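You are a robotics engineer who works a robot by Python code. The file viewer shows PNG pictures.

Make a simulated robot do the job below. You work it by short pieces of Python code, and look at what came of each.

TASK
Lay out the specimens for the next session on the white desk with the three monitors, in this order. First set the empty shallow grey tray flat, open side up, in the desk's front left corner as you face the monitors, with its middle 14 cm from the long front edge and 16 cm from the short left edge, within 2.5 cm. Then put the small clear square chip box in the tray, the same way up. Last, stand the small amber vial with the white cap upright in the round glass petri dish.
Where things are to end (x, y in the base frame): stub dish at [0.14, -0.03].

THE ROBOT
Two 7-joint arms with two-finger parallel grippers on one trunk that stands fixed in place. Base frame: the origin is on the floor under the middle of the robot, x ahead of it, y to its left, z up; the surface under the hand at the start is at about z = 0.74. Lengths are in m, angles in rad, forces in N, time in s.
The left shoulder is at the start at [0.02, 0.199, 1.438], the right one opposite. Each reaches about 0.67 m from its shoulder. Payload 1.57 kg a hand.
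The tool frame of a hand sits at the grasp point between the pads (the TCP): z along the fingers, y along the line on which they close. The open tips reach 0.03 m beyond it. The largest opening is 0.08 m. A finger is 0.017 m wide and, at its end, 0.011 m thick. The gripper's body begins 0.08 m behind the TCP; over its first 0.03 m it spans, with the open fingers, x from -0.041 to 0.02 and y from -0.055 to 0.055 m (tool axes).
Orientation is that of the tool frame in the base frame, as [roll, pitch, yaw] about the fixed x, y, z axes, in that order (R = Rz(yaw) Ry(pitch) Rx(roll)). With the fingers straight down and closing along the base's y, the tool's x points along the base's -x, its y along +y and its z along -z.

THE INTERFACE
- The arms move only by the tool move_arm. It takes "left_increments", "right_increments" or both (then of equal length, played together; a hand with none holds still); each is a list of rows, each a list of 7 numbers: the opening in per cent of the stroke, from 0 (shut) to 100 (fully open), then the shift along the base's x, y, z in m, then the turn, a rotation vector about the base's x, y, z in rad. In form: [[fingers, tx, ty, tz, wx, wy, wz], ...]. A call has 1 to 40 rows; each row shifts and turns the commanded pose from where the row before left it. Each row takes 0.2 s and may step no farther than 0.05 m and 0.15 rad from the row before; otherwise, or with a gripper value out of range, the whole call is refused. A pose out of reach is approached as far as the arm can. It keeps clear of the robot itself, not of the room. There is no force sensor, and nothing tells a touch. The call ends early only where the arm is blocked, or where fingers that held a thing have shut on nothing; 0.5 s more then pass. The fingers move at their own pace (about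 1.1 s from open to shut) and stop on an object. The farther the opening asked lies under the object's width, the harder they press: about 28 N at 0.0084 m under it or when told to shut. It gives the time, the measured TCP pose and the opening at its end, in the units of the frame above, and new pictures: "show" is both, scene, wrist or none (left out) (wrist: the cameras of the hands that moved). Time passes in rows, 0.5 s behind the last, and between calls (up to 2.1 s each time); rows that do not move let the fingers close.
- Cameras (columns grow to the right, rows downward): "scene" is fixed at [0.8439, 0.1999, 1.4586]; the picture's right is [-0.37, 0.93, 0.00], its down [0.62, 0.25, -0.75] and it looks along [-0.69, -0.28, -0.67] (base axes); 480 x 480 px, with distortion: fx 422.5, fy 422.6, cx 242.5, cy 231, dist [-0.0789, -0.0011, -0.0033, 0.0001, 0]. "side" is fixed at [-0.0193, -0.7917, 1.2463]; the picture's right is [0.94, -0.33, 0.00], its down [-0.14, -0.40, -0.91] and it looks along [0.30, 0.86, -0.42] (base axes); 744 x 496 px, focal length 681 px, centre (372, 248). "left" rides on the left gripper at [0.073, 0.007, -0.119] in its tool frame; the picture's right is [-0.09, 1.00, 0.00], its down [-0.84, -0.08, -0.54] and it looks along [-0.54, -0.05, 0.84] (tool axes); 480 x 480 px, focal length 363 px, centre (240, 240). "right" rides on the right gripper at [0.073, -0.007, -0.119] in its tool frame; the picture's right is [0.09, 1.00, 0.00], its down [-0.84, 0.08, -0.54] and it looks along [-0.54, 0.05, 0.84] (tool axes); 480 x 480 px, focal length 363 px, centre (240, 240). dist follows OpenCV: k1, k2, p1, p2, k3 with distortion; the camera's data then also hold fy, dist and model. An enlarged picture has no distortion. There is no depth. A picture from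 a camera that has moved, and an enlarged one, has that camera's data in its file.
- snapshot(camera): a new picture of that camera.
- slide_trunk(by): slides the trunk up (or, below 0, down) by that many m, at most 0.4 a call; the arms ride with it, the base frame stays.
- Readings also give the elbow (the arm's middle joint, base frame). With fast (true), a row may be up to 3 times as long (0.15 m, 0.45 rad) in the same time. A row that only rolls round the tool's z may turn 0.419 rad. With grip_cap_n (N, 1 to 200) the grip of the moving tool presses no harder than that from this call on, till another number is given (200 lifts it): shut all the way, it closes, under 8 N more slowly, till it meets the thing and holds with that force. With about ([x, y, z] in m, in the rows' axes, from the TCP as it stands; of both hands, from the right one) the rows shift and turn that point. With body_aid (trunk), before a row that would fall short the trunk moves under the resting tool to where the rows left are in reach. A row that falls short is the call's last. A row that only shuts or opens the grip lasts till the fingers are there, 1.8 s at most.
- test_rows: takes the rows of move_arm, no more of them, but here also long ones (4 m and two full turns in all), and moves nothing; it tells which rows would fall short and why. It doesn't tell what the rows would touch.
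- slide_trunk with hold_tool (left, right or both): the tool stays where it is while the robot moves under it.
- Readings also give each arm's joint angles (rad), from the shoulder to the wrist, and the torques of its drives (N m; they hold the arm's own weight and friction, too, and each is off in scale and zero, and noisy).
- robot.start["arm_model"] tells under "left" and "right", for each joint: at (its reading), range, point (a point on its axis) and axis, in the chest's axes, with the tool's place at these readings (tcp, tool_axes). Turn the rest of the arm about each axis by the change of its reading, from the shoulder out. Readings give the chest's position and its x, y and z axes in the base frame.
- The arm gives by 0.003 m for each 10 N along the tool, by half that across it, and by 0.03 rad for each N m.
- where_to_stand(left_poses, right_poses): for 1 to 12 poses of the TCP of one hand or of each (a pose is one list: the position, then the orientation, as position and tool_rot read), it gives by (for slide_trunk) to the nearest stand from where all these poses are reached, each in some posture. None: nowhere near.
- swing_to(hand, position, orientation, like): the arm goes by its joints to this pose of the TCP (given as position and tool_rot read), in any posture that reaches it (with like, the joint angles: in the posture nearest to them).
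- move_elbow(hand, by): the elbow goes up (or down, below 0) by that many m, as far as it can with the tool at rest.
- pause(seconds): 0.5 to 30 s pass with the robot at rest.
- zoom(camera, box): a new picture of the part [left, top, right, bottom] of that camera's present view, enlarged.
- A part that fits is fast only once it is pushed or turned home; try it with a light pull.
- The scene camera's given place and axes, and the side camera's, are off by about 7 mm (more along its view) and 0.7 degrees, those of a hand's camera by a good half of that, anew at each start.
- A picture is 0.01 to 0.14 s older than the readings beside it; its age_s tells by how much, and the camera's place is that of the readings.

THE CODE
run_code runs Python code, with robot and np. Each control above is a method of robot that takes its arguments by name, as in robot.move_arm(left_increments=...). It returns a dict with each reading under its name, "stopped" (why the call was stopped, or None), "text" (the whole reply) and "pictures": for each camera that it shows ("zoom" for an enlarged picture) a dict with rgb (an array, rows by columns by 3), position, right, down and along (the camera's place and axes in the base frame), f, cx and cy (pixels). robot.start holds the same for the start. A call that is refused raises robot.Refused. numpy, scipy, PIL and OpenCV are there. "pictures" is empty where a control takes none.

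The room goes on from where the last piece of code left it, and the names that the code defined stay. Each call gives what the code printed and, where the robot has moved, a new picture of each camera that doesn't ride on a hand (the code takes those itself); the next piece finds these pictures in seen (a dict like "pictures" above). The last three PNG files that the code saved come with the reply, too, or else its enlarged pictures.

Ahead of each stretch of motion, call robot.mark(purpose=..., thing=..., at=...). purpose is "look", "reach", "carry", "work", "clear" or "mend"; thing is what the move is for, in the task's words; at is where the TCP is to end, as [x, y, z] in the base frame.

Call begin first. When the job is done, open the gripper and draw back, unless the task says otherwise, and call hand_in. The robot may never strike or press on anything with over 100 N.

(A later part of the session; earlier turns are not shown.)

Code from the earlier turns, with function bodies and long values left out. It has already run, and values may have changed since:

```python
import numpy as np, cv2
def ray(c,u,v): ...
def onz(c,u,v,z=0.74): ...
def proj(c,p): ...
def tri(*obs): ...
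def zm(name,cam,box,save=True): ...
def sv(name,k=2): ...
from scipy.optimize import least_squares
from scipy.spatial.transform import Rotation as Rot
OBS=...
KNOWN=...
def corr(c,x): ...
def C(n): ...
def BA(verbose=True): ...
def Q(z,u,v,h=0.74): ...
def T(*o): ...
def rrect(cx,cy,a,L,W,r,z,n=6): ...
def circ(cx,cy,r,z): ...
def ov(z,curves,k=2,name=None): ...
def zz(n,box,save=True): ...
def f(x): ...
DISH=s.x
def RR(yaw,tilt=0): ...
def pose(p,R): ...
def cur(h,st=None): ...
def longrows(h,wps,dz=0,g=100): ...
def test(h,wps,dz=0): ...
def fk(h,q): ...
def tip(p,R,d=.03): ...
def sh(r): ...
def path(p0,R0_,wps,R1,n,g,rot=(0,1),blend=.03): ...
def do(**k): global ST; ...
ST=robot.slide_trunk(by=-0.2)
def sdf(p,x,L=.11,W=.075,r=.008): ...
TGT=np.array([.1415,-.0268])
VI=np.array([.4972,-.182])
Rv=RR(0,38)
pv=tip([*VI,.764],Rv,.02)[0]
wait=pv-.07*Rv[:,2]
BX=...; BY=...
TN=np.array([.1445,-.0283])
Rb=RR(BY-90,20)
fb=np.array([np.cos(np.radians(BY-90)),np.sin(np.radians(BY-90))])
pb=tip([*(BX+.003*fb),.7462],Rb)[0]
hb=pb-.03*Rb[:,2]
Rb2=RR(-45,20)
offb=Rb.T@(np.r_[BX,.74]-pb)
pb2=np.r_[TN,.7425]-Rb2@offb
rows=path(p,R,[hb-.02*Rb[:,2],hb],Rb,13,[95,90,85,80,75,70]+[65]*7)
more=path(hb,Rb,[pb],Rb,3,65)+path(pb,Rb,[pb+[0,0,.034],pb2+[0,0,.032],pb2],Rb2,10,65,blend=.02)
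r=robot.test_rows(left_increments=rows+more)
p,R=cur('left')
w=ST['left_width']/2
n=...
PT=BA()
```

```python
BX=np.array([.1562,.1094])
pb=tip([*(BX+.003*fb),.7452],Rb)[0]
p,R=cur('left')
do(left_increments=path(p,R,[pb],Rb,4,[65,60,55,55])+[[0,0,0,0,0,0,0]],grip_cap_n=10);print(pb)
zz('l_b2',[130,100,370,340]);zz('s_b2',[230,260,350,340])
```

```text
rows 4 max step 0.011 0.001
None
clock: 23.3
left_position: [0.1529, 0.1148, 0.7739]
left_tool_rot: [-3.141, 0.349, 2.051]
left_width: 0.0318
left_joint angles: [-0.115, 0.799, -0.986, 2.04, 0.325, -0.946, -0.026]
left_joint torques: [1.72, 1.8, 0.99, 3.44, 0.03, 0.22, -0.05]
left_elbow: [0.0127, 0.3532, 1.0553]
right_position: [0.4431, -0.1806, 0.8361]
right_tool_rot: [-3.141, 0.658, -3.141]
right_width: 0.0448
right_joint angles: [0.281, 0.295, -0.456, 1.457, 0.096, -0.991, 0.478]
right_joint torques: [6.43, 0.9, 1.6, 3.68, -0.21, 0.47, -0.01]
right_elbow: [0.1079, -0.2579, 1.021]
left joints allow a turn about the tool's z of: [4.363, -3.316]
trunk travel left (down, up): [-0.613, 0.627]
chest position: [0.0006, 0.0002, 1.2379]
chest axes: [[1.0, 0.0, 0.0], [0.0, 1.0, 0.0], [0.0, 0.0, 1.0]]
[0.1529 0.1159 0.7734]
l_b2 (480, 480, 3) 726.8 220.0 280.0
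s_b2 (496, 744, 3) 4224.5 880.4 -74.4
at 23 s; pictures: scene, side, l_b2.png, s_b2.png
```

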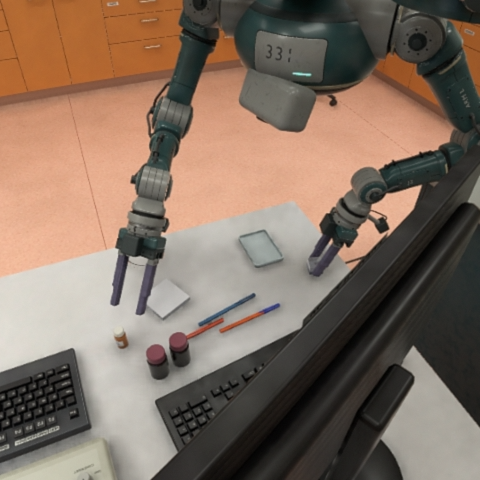

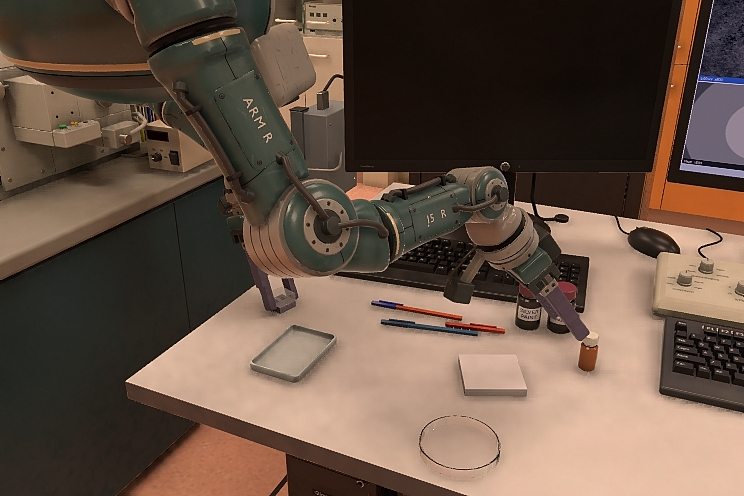

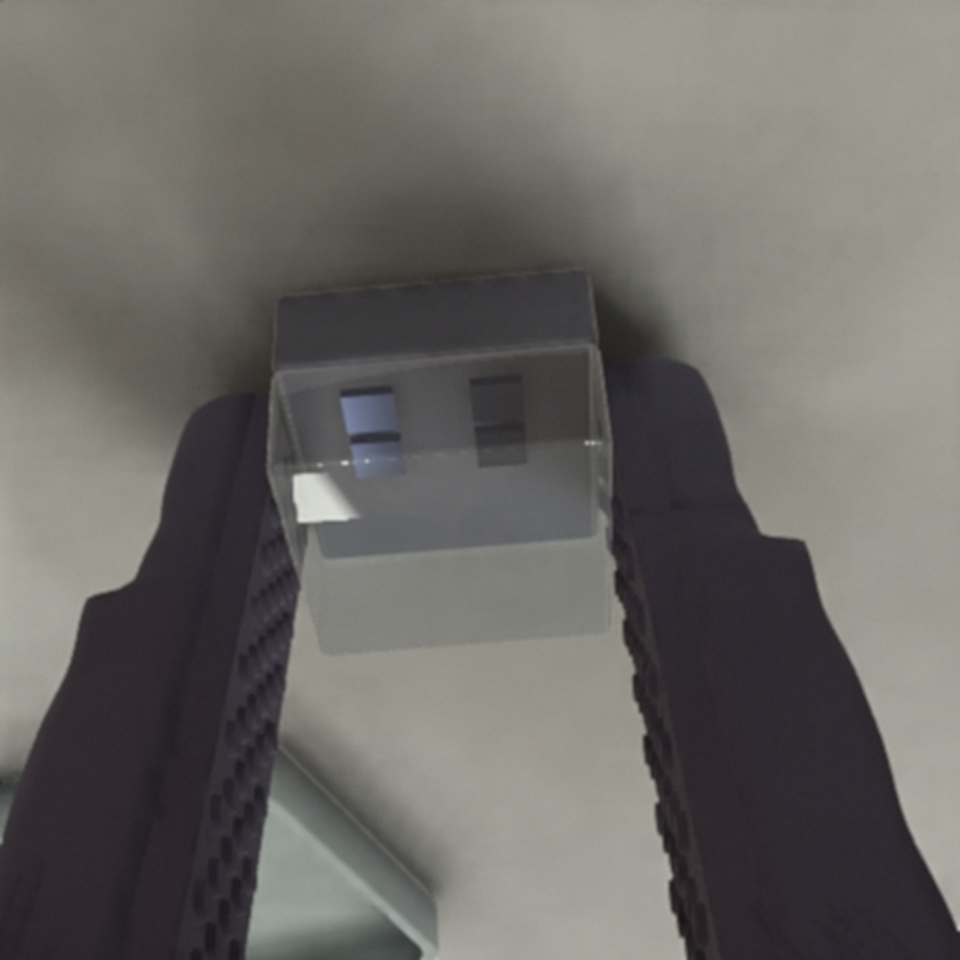

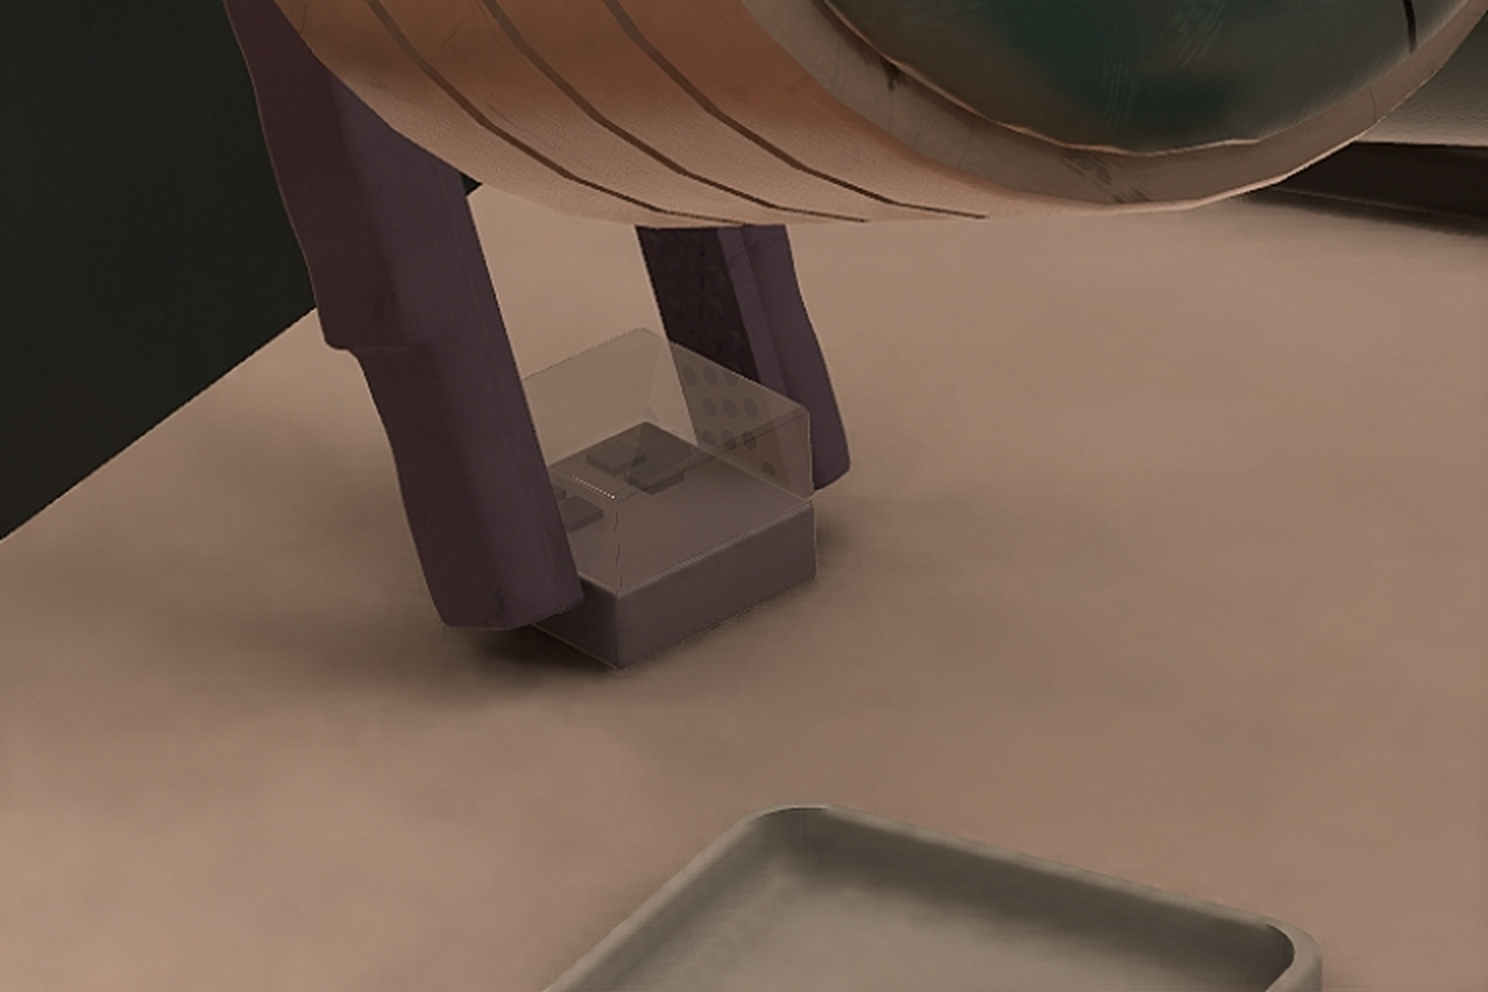

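```python
TN=np.array([.1431,-.0288])
p,R=cur('left');offb=R.T@(np.r_[BX,.74]-p);pb2=np.r_[TN,.7424]-Rb2@offb
rows=path(p,R,[p+[0,0,.036],pb2+[0,0,.034],pb2],Rb2,11,0,rot=(.1,.8),blend=.022)
r=robot.test_rows(left_increments=rows);print(r['text'])
if r['text'].startswith('every'):
    robot.mark(purpose='carry',thing='small clear square chip box',at=list(map(float,pb2)))
    do(left_increments=rows);print(pb2)
    zz('l_b3',[130,100,370,340]);zz('s_b3',[235,305,355,385])
```

```text
rows 11 max step 0.027 0.058
every row is in reach
None
clock: 25.8
left_position: [0.1385, -0.0233, 0.7765]
left_tool_rot: [-3.141, 0.349, 2.355]
left_width: 0.0318
left_joint angles: [-0.175, 0.208, -1.098, 1.834, -0.178, -1.239, 0.342]
left_joint torques: [-0.28, -0.53, -0.33, 2.02, -0.04, -0.3, -0.02]
left_elbow: [-0.009, 0.225, 1.002]
right_position: [0.4432, -0.1803, 0.8362]
right_tool_rot: [-3.141, 0.658, -3.141]
right_width: 0.0448
right_joint angles: [0.279, 0.295, -0.456, 1.457, 0.096, -0.99, 0.478]
right_joint torques: [6.37, 1.03, 1.49, 3.42, -0.23, 0.55, -0.01]
right_elbow: [0.1079, -0.2579, 1.021]
left joints allow a turn about the tool's z of: [4.887, -1.571]
trunk travel left (down, up): [-0.613, 0.627]
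chest position: [0.0006, 0.0003, 1.2381]
chest axes: [[1.0, 0.0, 0.0], [0.0, 1.0, 0.0002], [0.0, -0.0002, 1.0]]
[ 0.1383 -0.0247  0.7763]
l_b3 (480, 480, 3) 726.8 220.0 280.0
s_b3 (496, 744, 3) 4224.5 849.4 -353.4
at 26 s; pictures: scene, side, l_b3.png, s_b3.png
```

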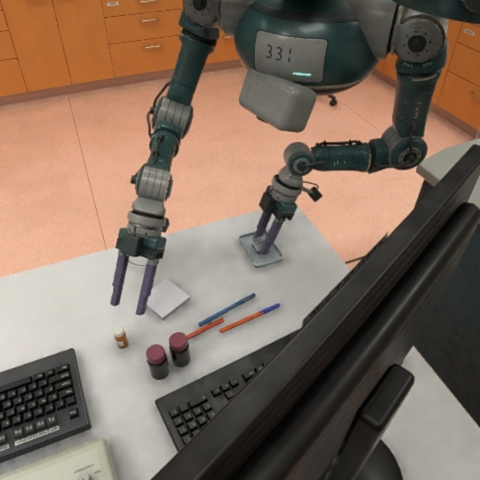

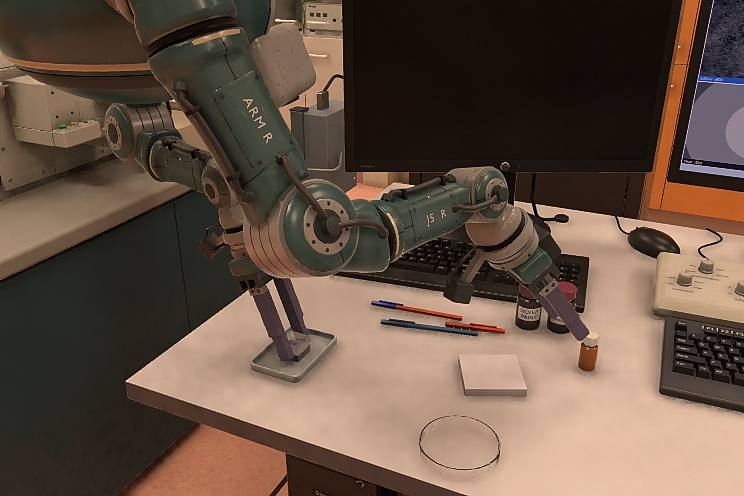

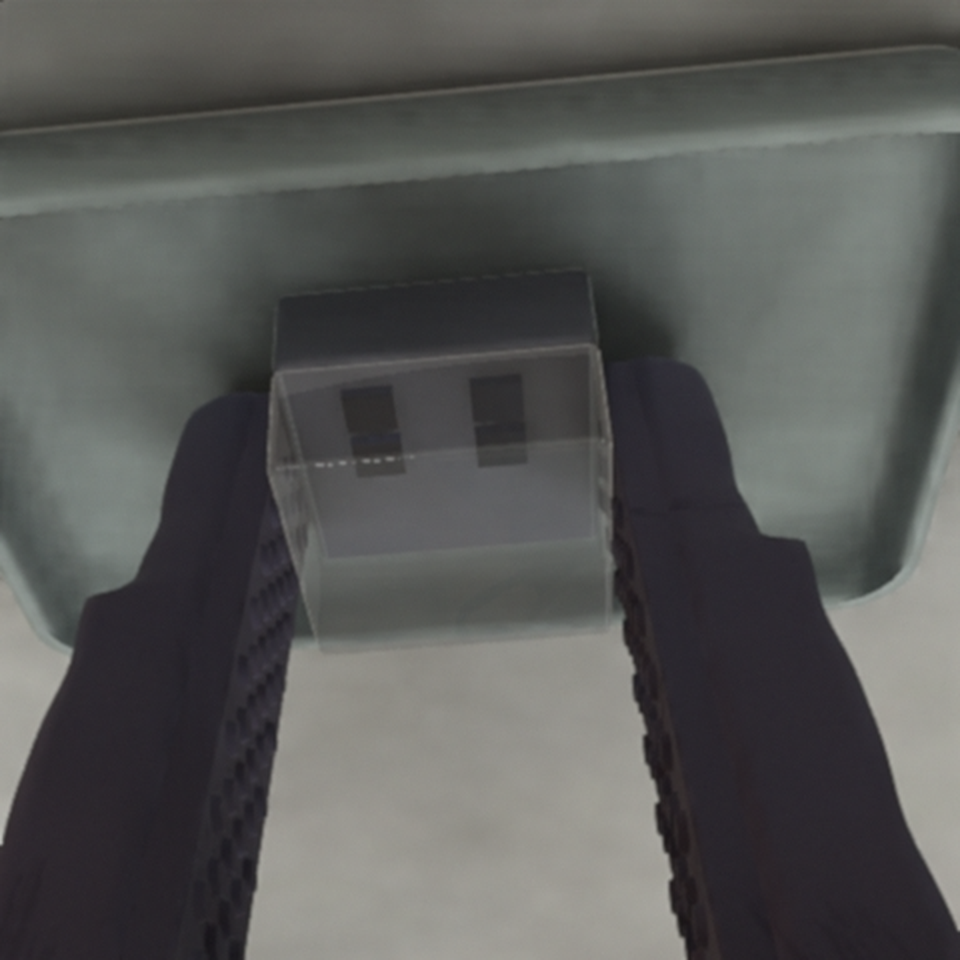

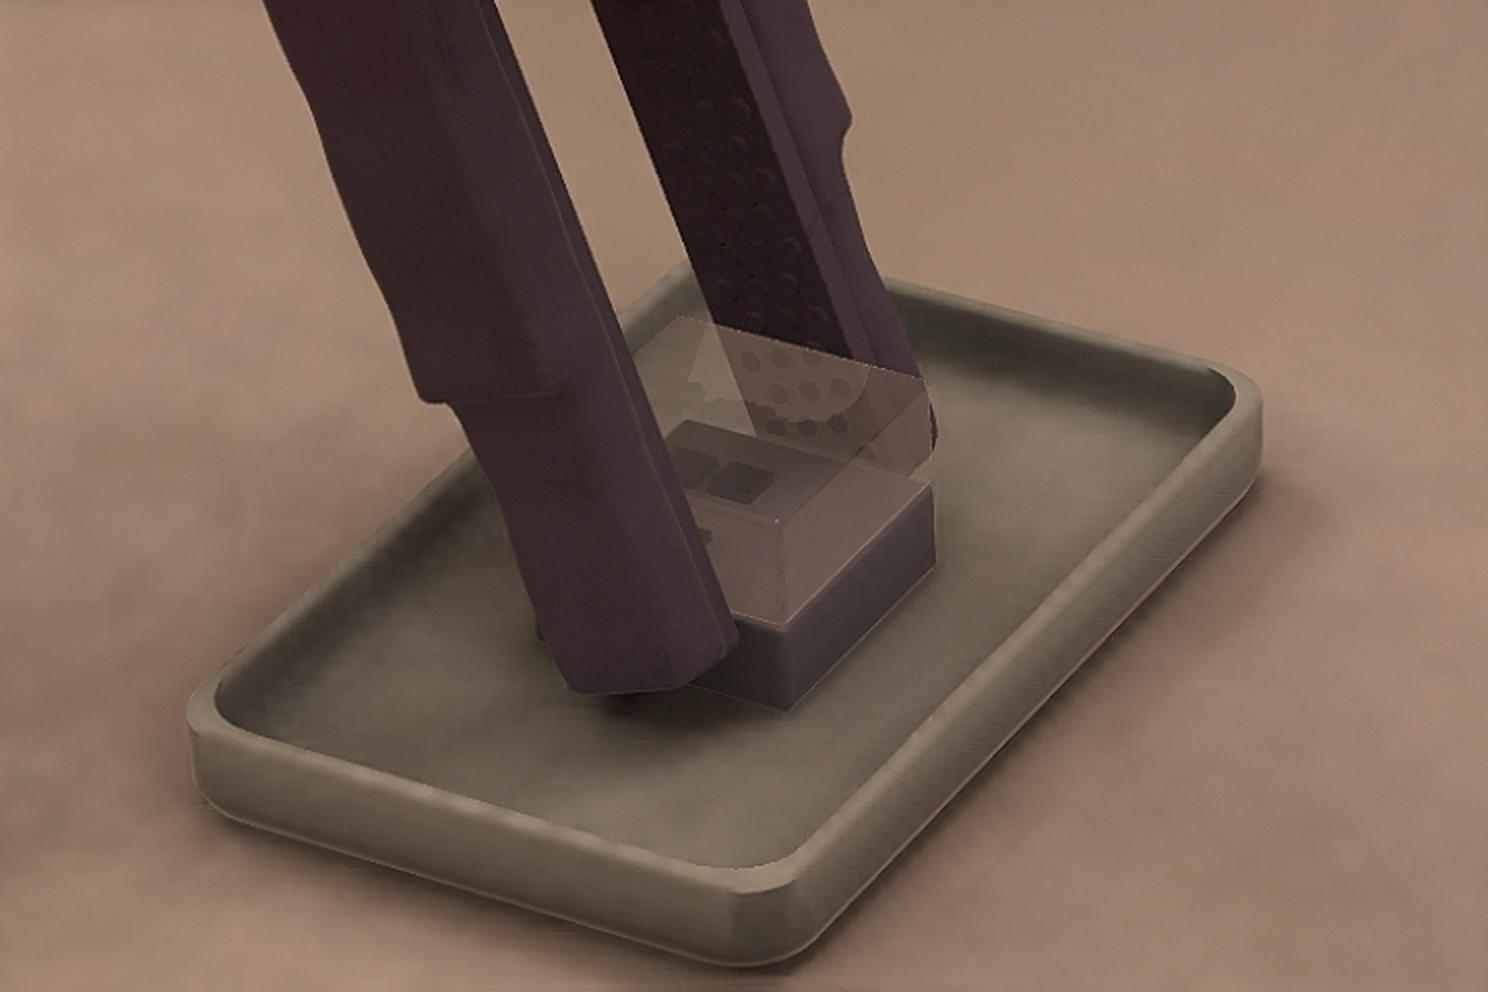

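```python
p,R=cur('left');park=np.array([.14,.13,.85])
rows=[[60,0,0,0,0,0,0]]+path(p,R,[p-.04*R[:,2],park],R,9,60,blend=.02)
r=robot.test_rows(left_increments=rows);print(r['text'])
if r['text'].startswith('every'):
    robot.mark(purpose='clear',thing='small clear square chip box',at=list(map(float,park)))
    do(left_increments=rows)
    VI=PT['cap'][:2]
    s=least_squares(lambda x:[np.linalg.norm(Q(z,u,v,x[3])[:2]-x[:2])-x[2] for z,u,v in [('s_dish',u,v) for u,v in[(320,250),(191,345),(480,362),(350,442)]]+[('r_dish',u,v) for u,v in[(250,98),(68,280),(437,300),(255,489)]]+[('c_tray',u,v) for u,v in[(610,97),(466,205),(720,172),(572,272)]]],DISH);DISH=s.x;print(DISH)
    cu=[circ(*VI,.0095,.7895),circ(*VI,.011,.741),circ(*VI,.011,.774)]
    zz('s_v2',[400,320,640,480],False);zz('r_v2',[100,60,400,360],False)
    ov('r_v2',cu);ov('s_v2',cu+[circ(*DISH)])
```

```text
rows 9 max step 0.031 0.0
every row is in reach
None
clock: 28.6
left_position: [0.1385, 0.1308, 0.8488]
left_tool_rot: [-3.138, 0.352, 2.356]
left_width: 0.0477
left_joint angles: [-0.347, 0.899, -0.801, 2.459, 0.159, -1.208, 0.333]
left_joint torques: [0.56, 2.01, 0.79, 3.73, -0.08, 0.17, -0.02]
left_elbow: [-0.0223, 0.3752, 1.0769]
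right_position: [0.4431, -0.1806, 0.8361]
right_tool_rot: [-3.141, 0.658, -3.141]
right_width: 0.0448
right_joint angles: [0.279, 0.295, -0.456, 1.457, 0.098, -0.99, 0.476]
right_joint torques: [6.51, 0.42, 1.49, 3.72, -0.26, 0.45, 0.01]
right_elbow: [0.1088, -0.2598, 1.0216]
left joints allow a turn about the tool's z of: [4.363, -3.142]
trunk travel left (down, up): [-0.613, 0.627]
chest position: [0.0006, 0.0002, 1.2379]
chest axes: [[1.0, 0.0, 0.0], [0.0, 1.0, 0.0], [0.0, 0.0, 1.0]]
[ 0.268  -0.2702  0.0436  0.7536]
s_v2 (496, 744, 3) 2112.3 -86.8 -223.2
r_v2 (480, 480, 3) 581.5 224.0 288.0
at 29 s; pictures: scene, side, r_v2.png, s_v2.png
```

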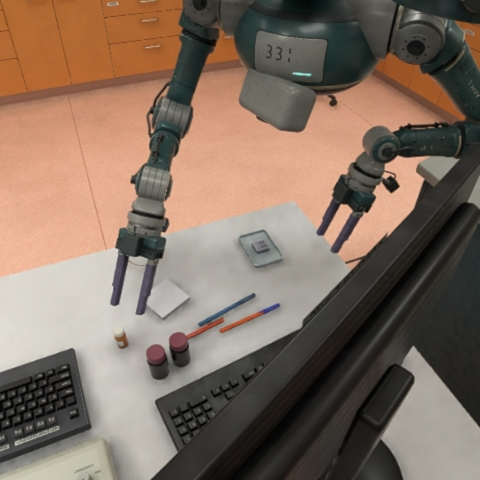

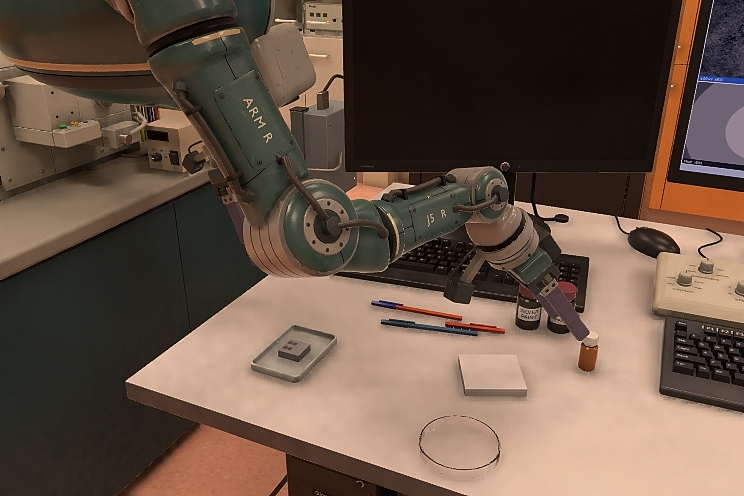

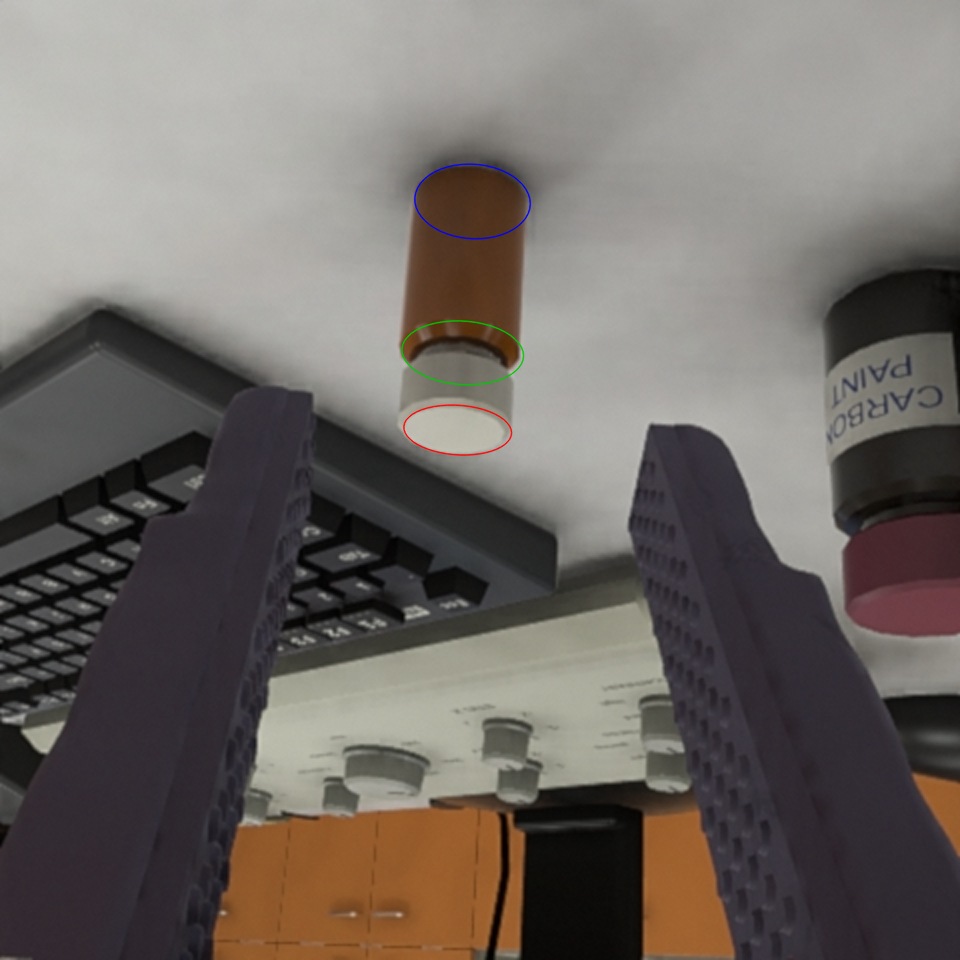

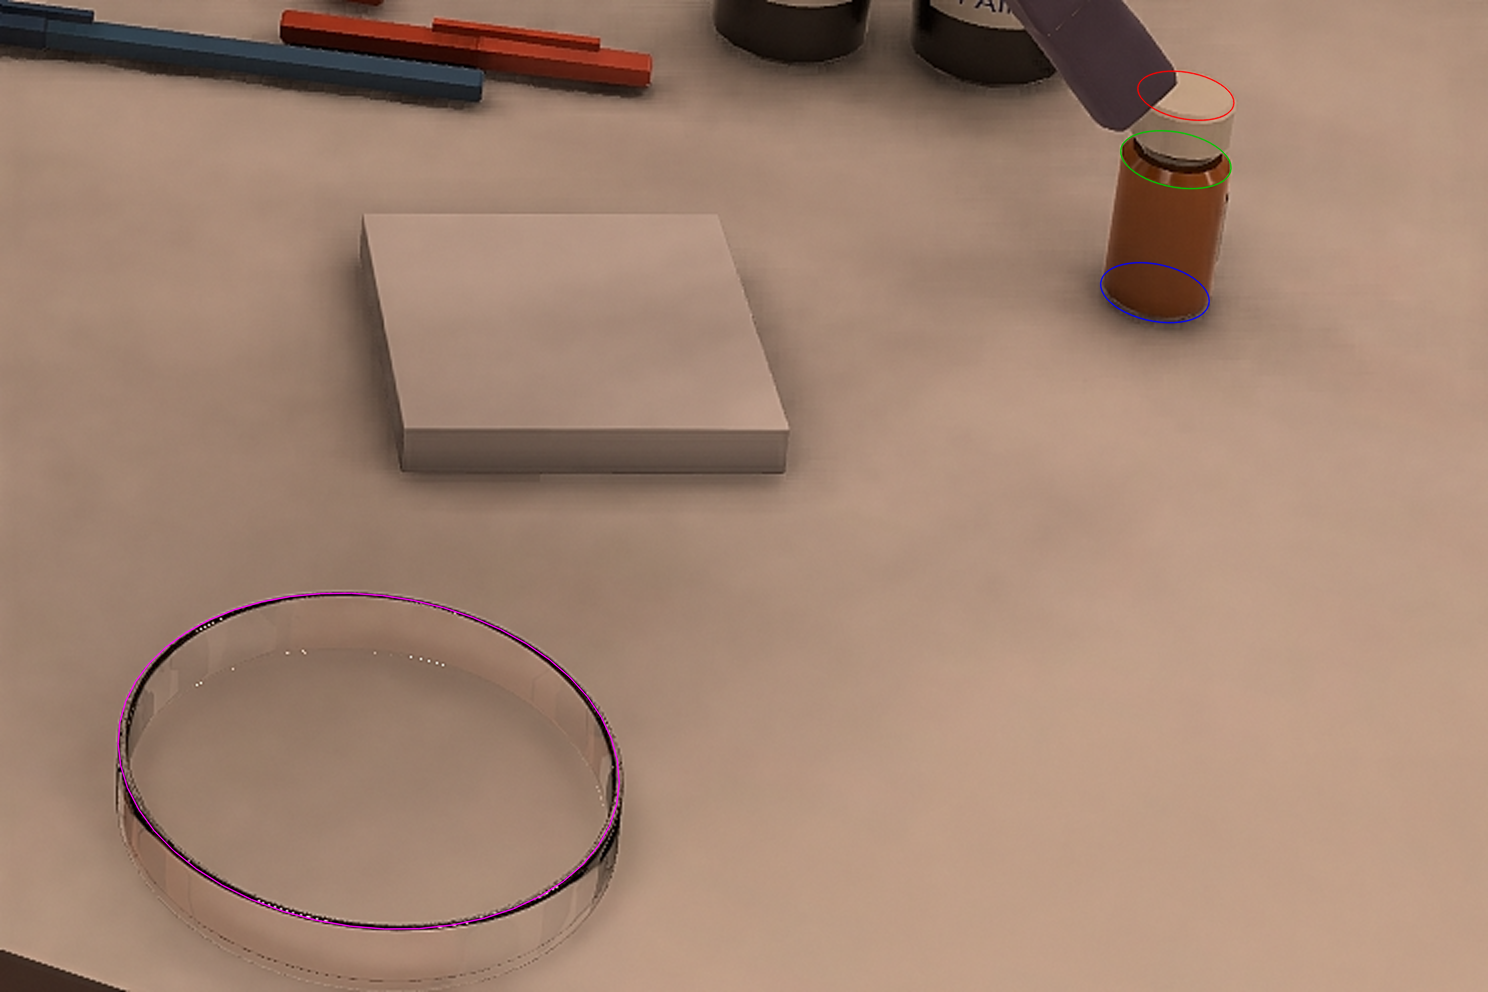

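```python
VI=np.array([.4962,-.1831]);pv=tip([*VI,.7635],Rv,.02)[0]
Rd=RR(-15,38);offv=Rv.T@(np.r_[VI,.74]-pv);pd=np.r_[DISH[:2],.7415]-Rd@offv
p,R=cur('right')
rows=path(p,R,[pv+[0,.0005,0]],Rv,6,55)
more=path(pv,Rv,[pv+[0,0,.045],pd+[0,0,.043],pd],Rd,14,55,rot=(.1,.8),blend=.025)
r=robot.test_rows(right_increments=rows+more);print(r['text'])
if r['text'].startswith('every'):
    robot.mark(purpose='reach',thing='small amber vial with the white cap',at=list(map(float,pv)))
    do(right_increments=rows);print(pv)
    zz('r_v3',[120,100,380,360]);zz('s_v3',[520,305,640,385])
```

```text
rows 6 max step 0.017 0.001
rows 14 max step 0.033 0.04
every row is in reach
None
clock: 30.3
left_position: [0.1386, 0.1306, 0.8487]
left_tool_rot: [-3.141, 0.35, 2.357]
left_width: 0.0477
left_joint angles: [-0.347, 0.897, -0.801, 2.457, 0.157, -1.211, 0.333]
left_joint torques: [1.12, 2.37, 0.62, 3.57, -0.02, 0.22, -0.06]
left_elbow: [-0.0223, 0.3752, 1.0769]
right_position: [0.4832, -0.1841, 0.7808]
right_tool_rot: [3.139, 0.666, 3.14]
right_width: 0.0448
right_joint angles: [0.506, 0.154, -0.485, 0.81, 0.112, -0.599, 0.412]
right_joint torques: [7.32, 0.67, 1.06, 3.66, -0.21, 0.39, 0.03]
right_elbow: [0.1569, -0.222, 1.0401]
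right joints allow a turn about the tool's z of: [2.793, -5.061]
trunk travel left (down, up): [-0.613, 0.627]
chest position: [0.0006, 0.0002, 1.2379]
chest axes: [[1.0, 0.0, 0.0], [0.0, 1.0, 0.0], [0.0, 0.0, 1.0]]
[ 0.4839 -0.1831  0.7793]
r_v3 (480, 480, 3) 670.9 221.5 258.5
s_v3 (496, 744, 3) 4224.5 -917.6 -353.4
at 30 s; pictures: scene, side, r_v3.png, s_v3.png
```

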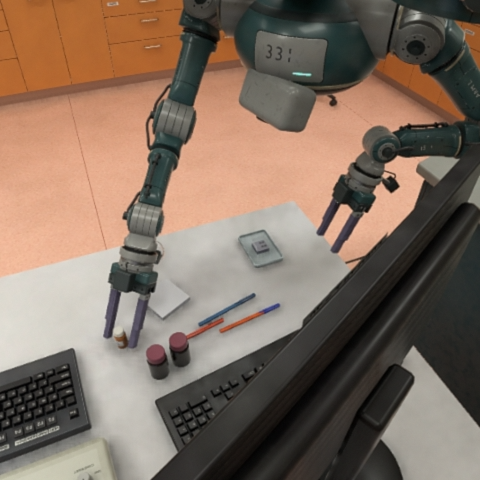

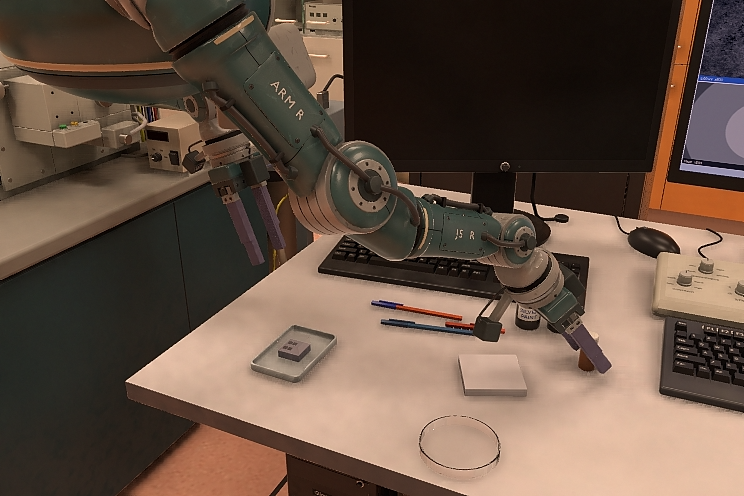

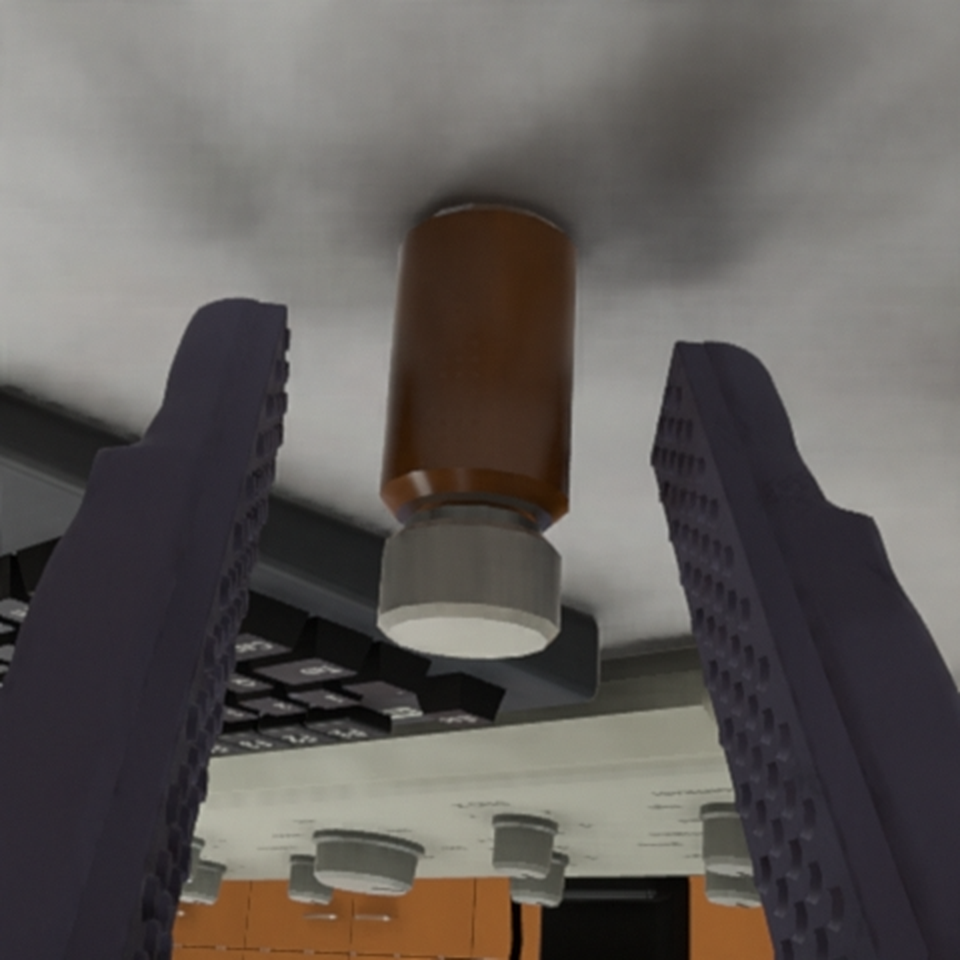

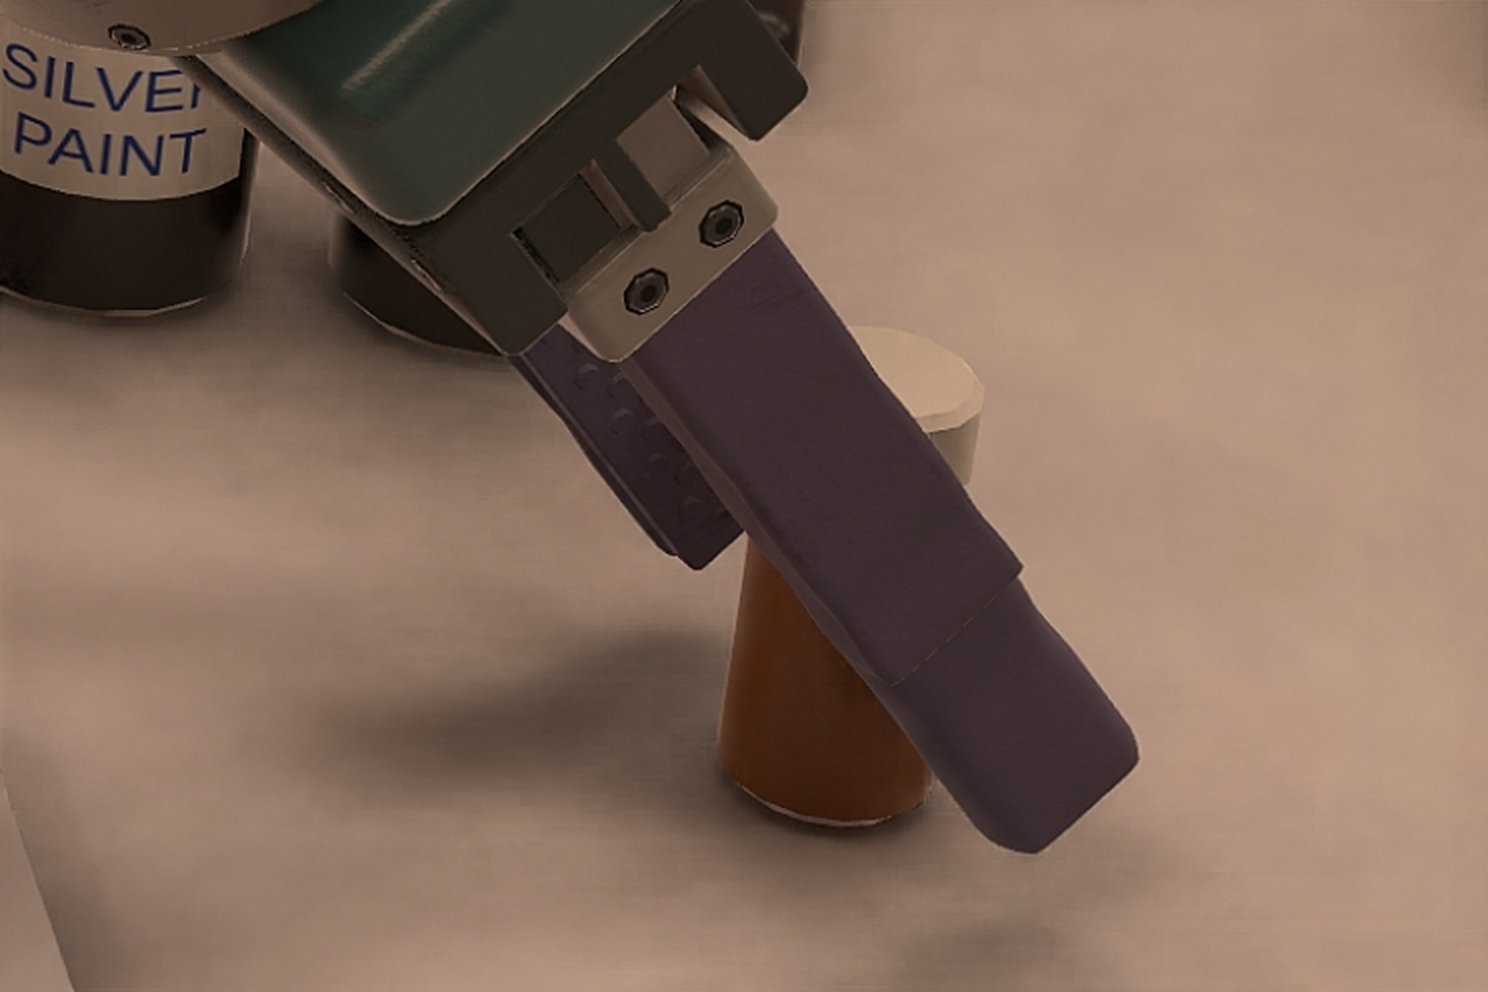

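```python
do(right_increments=[[0,0,0,0,0,0,0]],grip_cap_n=10)
zz('r_v4',[120,100,380,360]);zz('s_v4',[520,305,640,385])
```

```text
None
clock: 32.8
left_position: [0.1386, 0.1306, 0.8487]
left_tool_rot: [-3.141, 0.349, 2.359]
left_width: 0.0477
left_joint angles: [-0.347, 0.897, -0.801, 2.457, 0.159, -1.21, 0.333]
left_joint torques: [0.74, 2.03, 0.63, 3.53, -0.08, 0.22, -0.04]
left_elbow: [-0.0223, 0.3752, 1.0769]
right_position: [0.4834, -0.1842, 0.7807]
right_tool_rot: [3.137, 0.668, 3.14]
right_width: 0.0212
right_joint angles: [0.508, 0.154, -0.485, 0.806, 0.112, -0.595, 0.412]
right_joint torques: [7.3, -0.1, 0.97, 2.44, -0.05, 0.4, -0.04]
right_elbow: [0.1569, -0.222, 1.0401]
right joints allow a turn about the tool's z of: [2.793, -5.061]
trunk travel left (down, up): [-0.613, 0.627]
chest position: [0.0006, 0.0002, 1.2379]
chest axes: [[1.0, 0.0, 0.0], [0.0, 1.0, 0.0], [0.0, 0.0, 1.0]]
r_v4 (480, 480, 3) 670.9 221.5 258.5
s_v4 (496, 744, 3) 4224.5 -917.6 -353.4
at 33 s; pictures: scene, side, r_v4.png, s_v4.png
```

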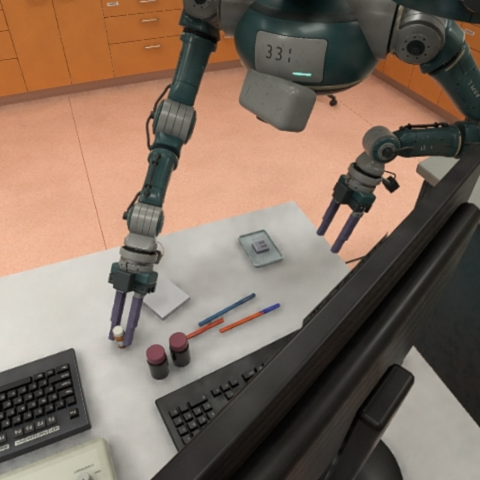

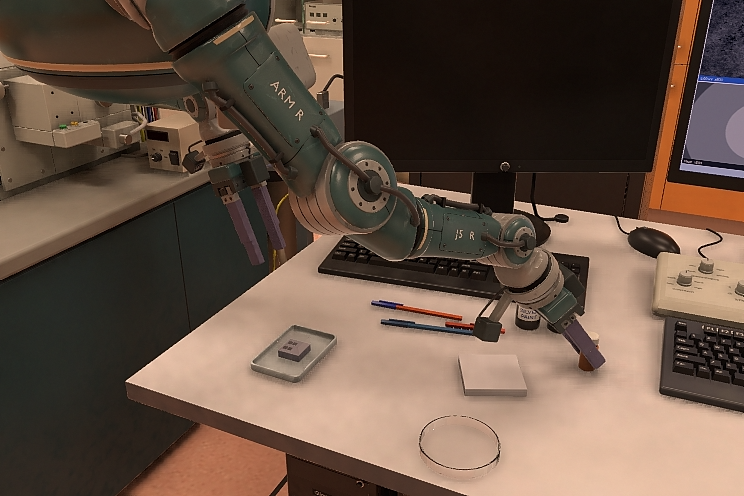

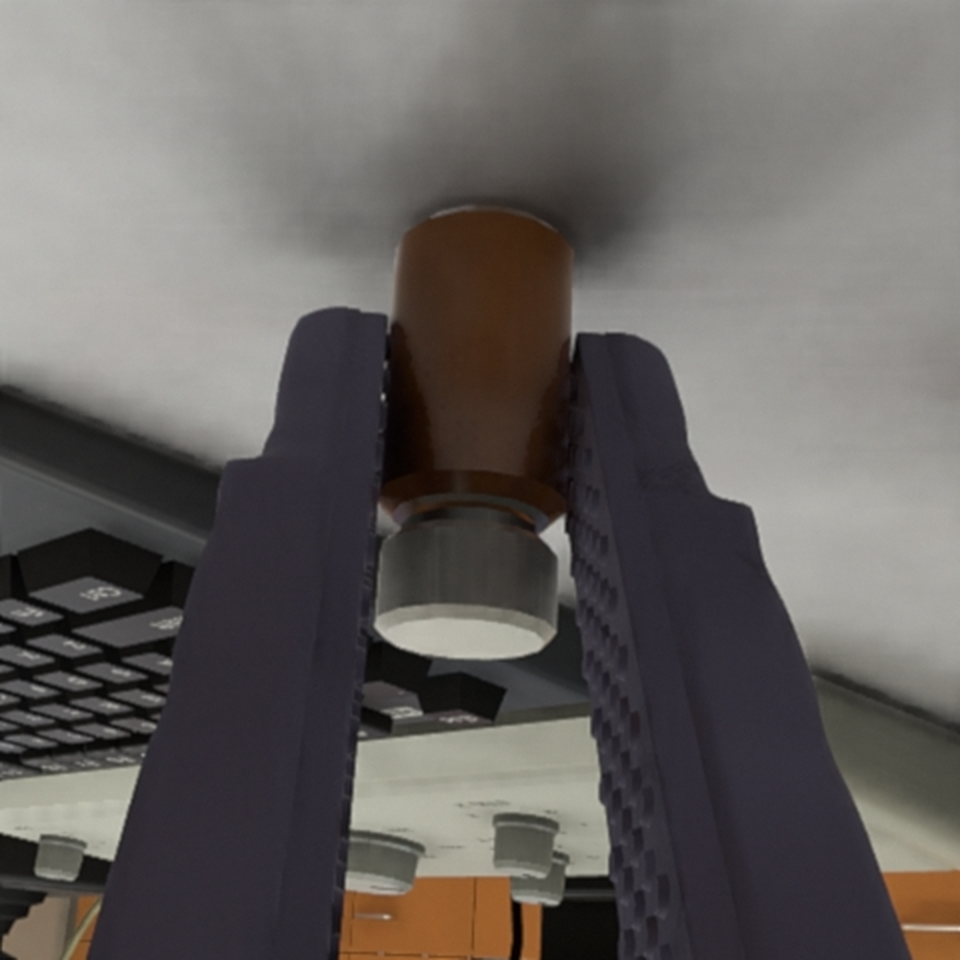

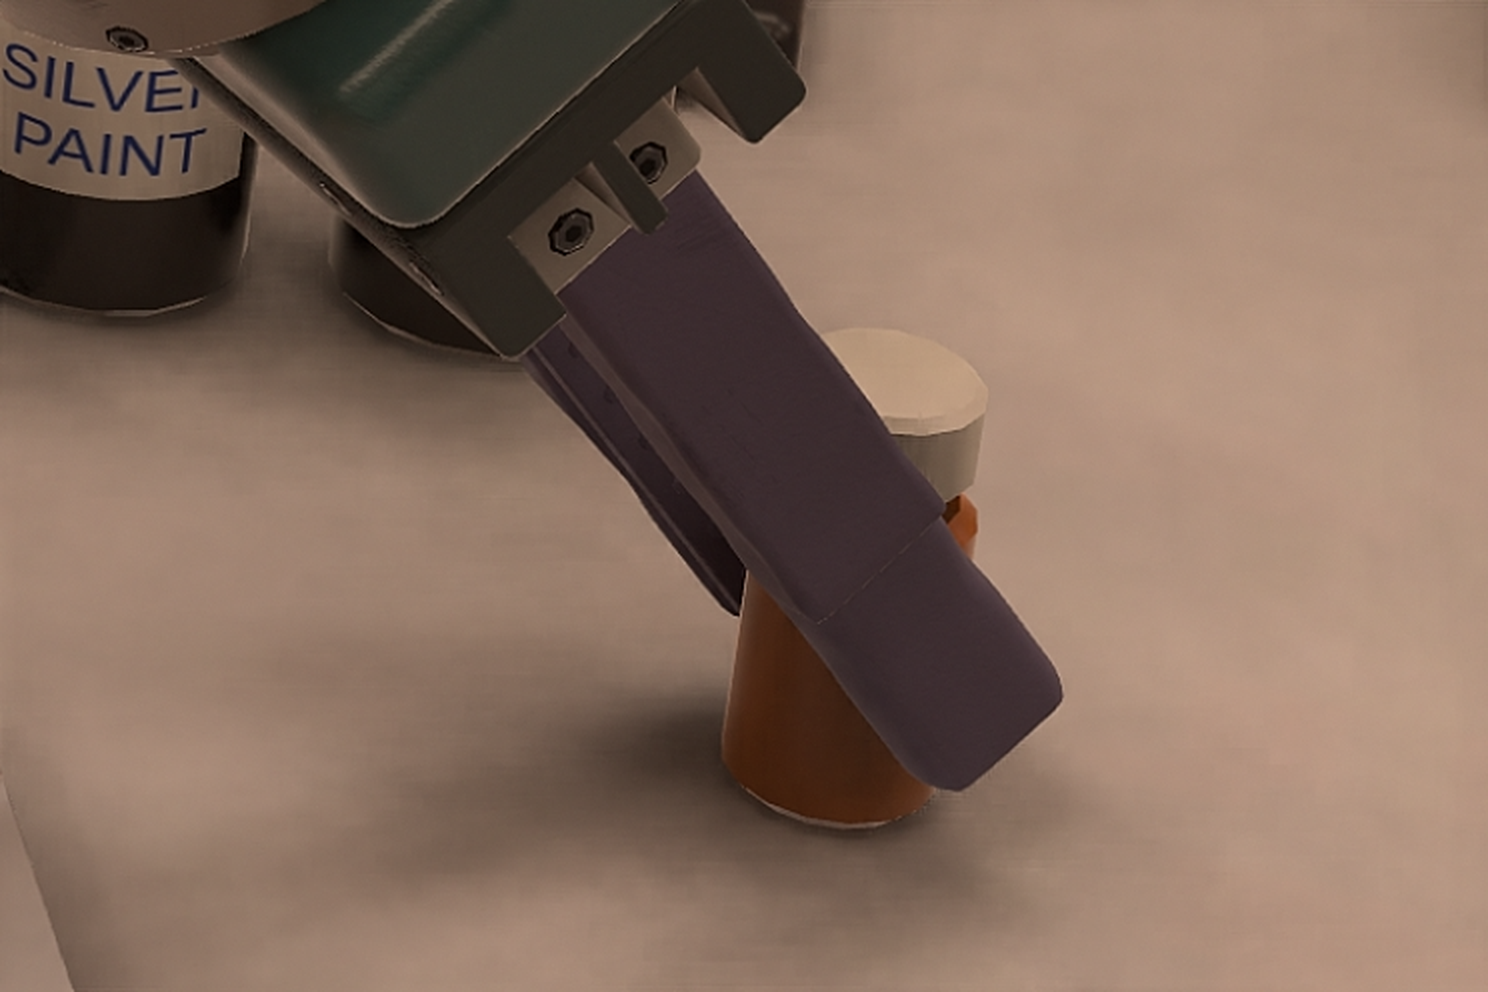

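```python
pvg,Rvg=cur('right');Rd=Rot.from_euler('z',-15,degrees=True).as_matrix()@Rvg
offv=Rvg.T@(np.r_[VI+[0,-.0005],.74]-pvg);pd=np.r_[DISH[:2],.7415]-Rd@offv
rows=path(pvg,Rvg,[pvg+[0,0,.046],pd+[0,0,.046],pd+[0,0,.018]],Rd,12,0,rot=(.1,.85),blend=.025)
r=robot.test_rows(right_increments=rows+[[0,0,0,-.018,0,0,0]]);print(r['text'])
if r['text'].startswith('every'):
    robot.mark(purpose='carry',thing='small amber vial with the white cap',at=list(map(float,pd)))
    do(right_increments=rows);print(pd)
    zz('r_v5',[60,0,440,380],False);ov('r_v5',[circ(*DISH)]);zz('s_v5',[370,365,550,485],False);ov('s_v5',[circ(*DISH)])
```

```text
rows 12 max step 0.037 0.043
every row is in reach
None
clock: 35.7
left_position: [0.1385, 0.1307, 0.8487]
left_tool_rot: [-3.141, 0.349, 2.359]
left_width: 0.0477
left_joint angles: [-0.347, 0.897, -0.801, 2.457, 0.157, -1.21, 0.333]
left_joint torques: [0.75, 2.04, 0.7, 3.55, -0.05, 0.21, -0.05]
left_elbow: [-0.0223, 0.3752, 1.0769]
right_position: [0.2554, -0.266, 0.7972]
right_tool_rot: [3.141, 0.663, 2.881]
right_width: 0.0212
right_joint angles: [-0.532, 0.449, -0.201, 1.967, -0.218, -0.834, 0.852]
right_joint torques: [0.18, 1.63, 1.37, 3.89, -0.37, 0.3, 0.01]
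right_elbow: [-0.0695, -0.2982, 1.034]
right joints allow a turn about the tool's z of: [1.745, -5.411]
trunk travel left (down, up): [-0.613, 0.627]
chest position: [0.0006, 0.0002, 1.238]
chest axes: [[1.0, 0.0, 0.0], [0.0, 1.0, 0.0], [0.0, 0.0, 1.0]]
[ 0.2554 -0.2674  0.7822]
r_v5 (480, 480, 3) 459.1 227.4 303.2
s_v5 (496, 744, 3) 2816.3 8.3 -483.6
at 36 s; pictures: scene, side, r_v5.png, s_v5.png
```

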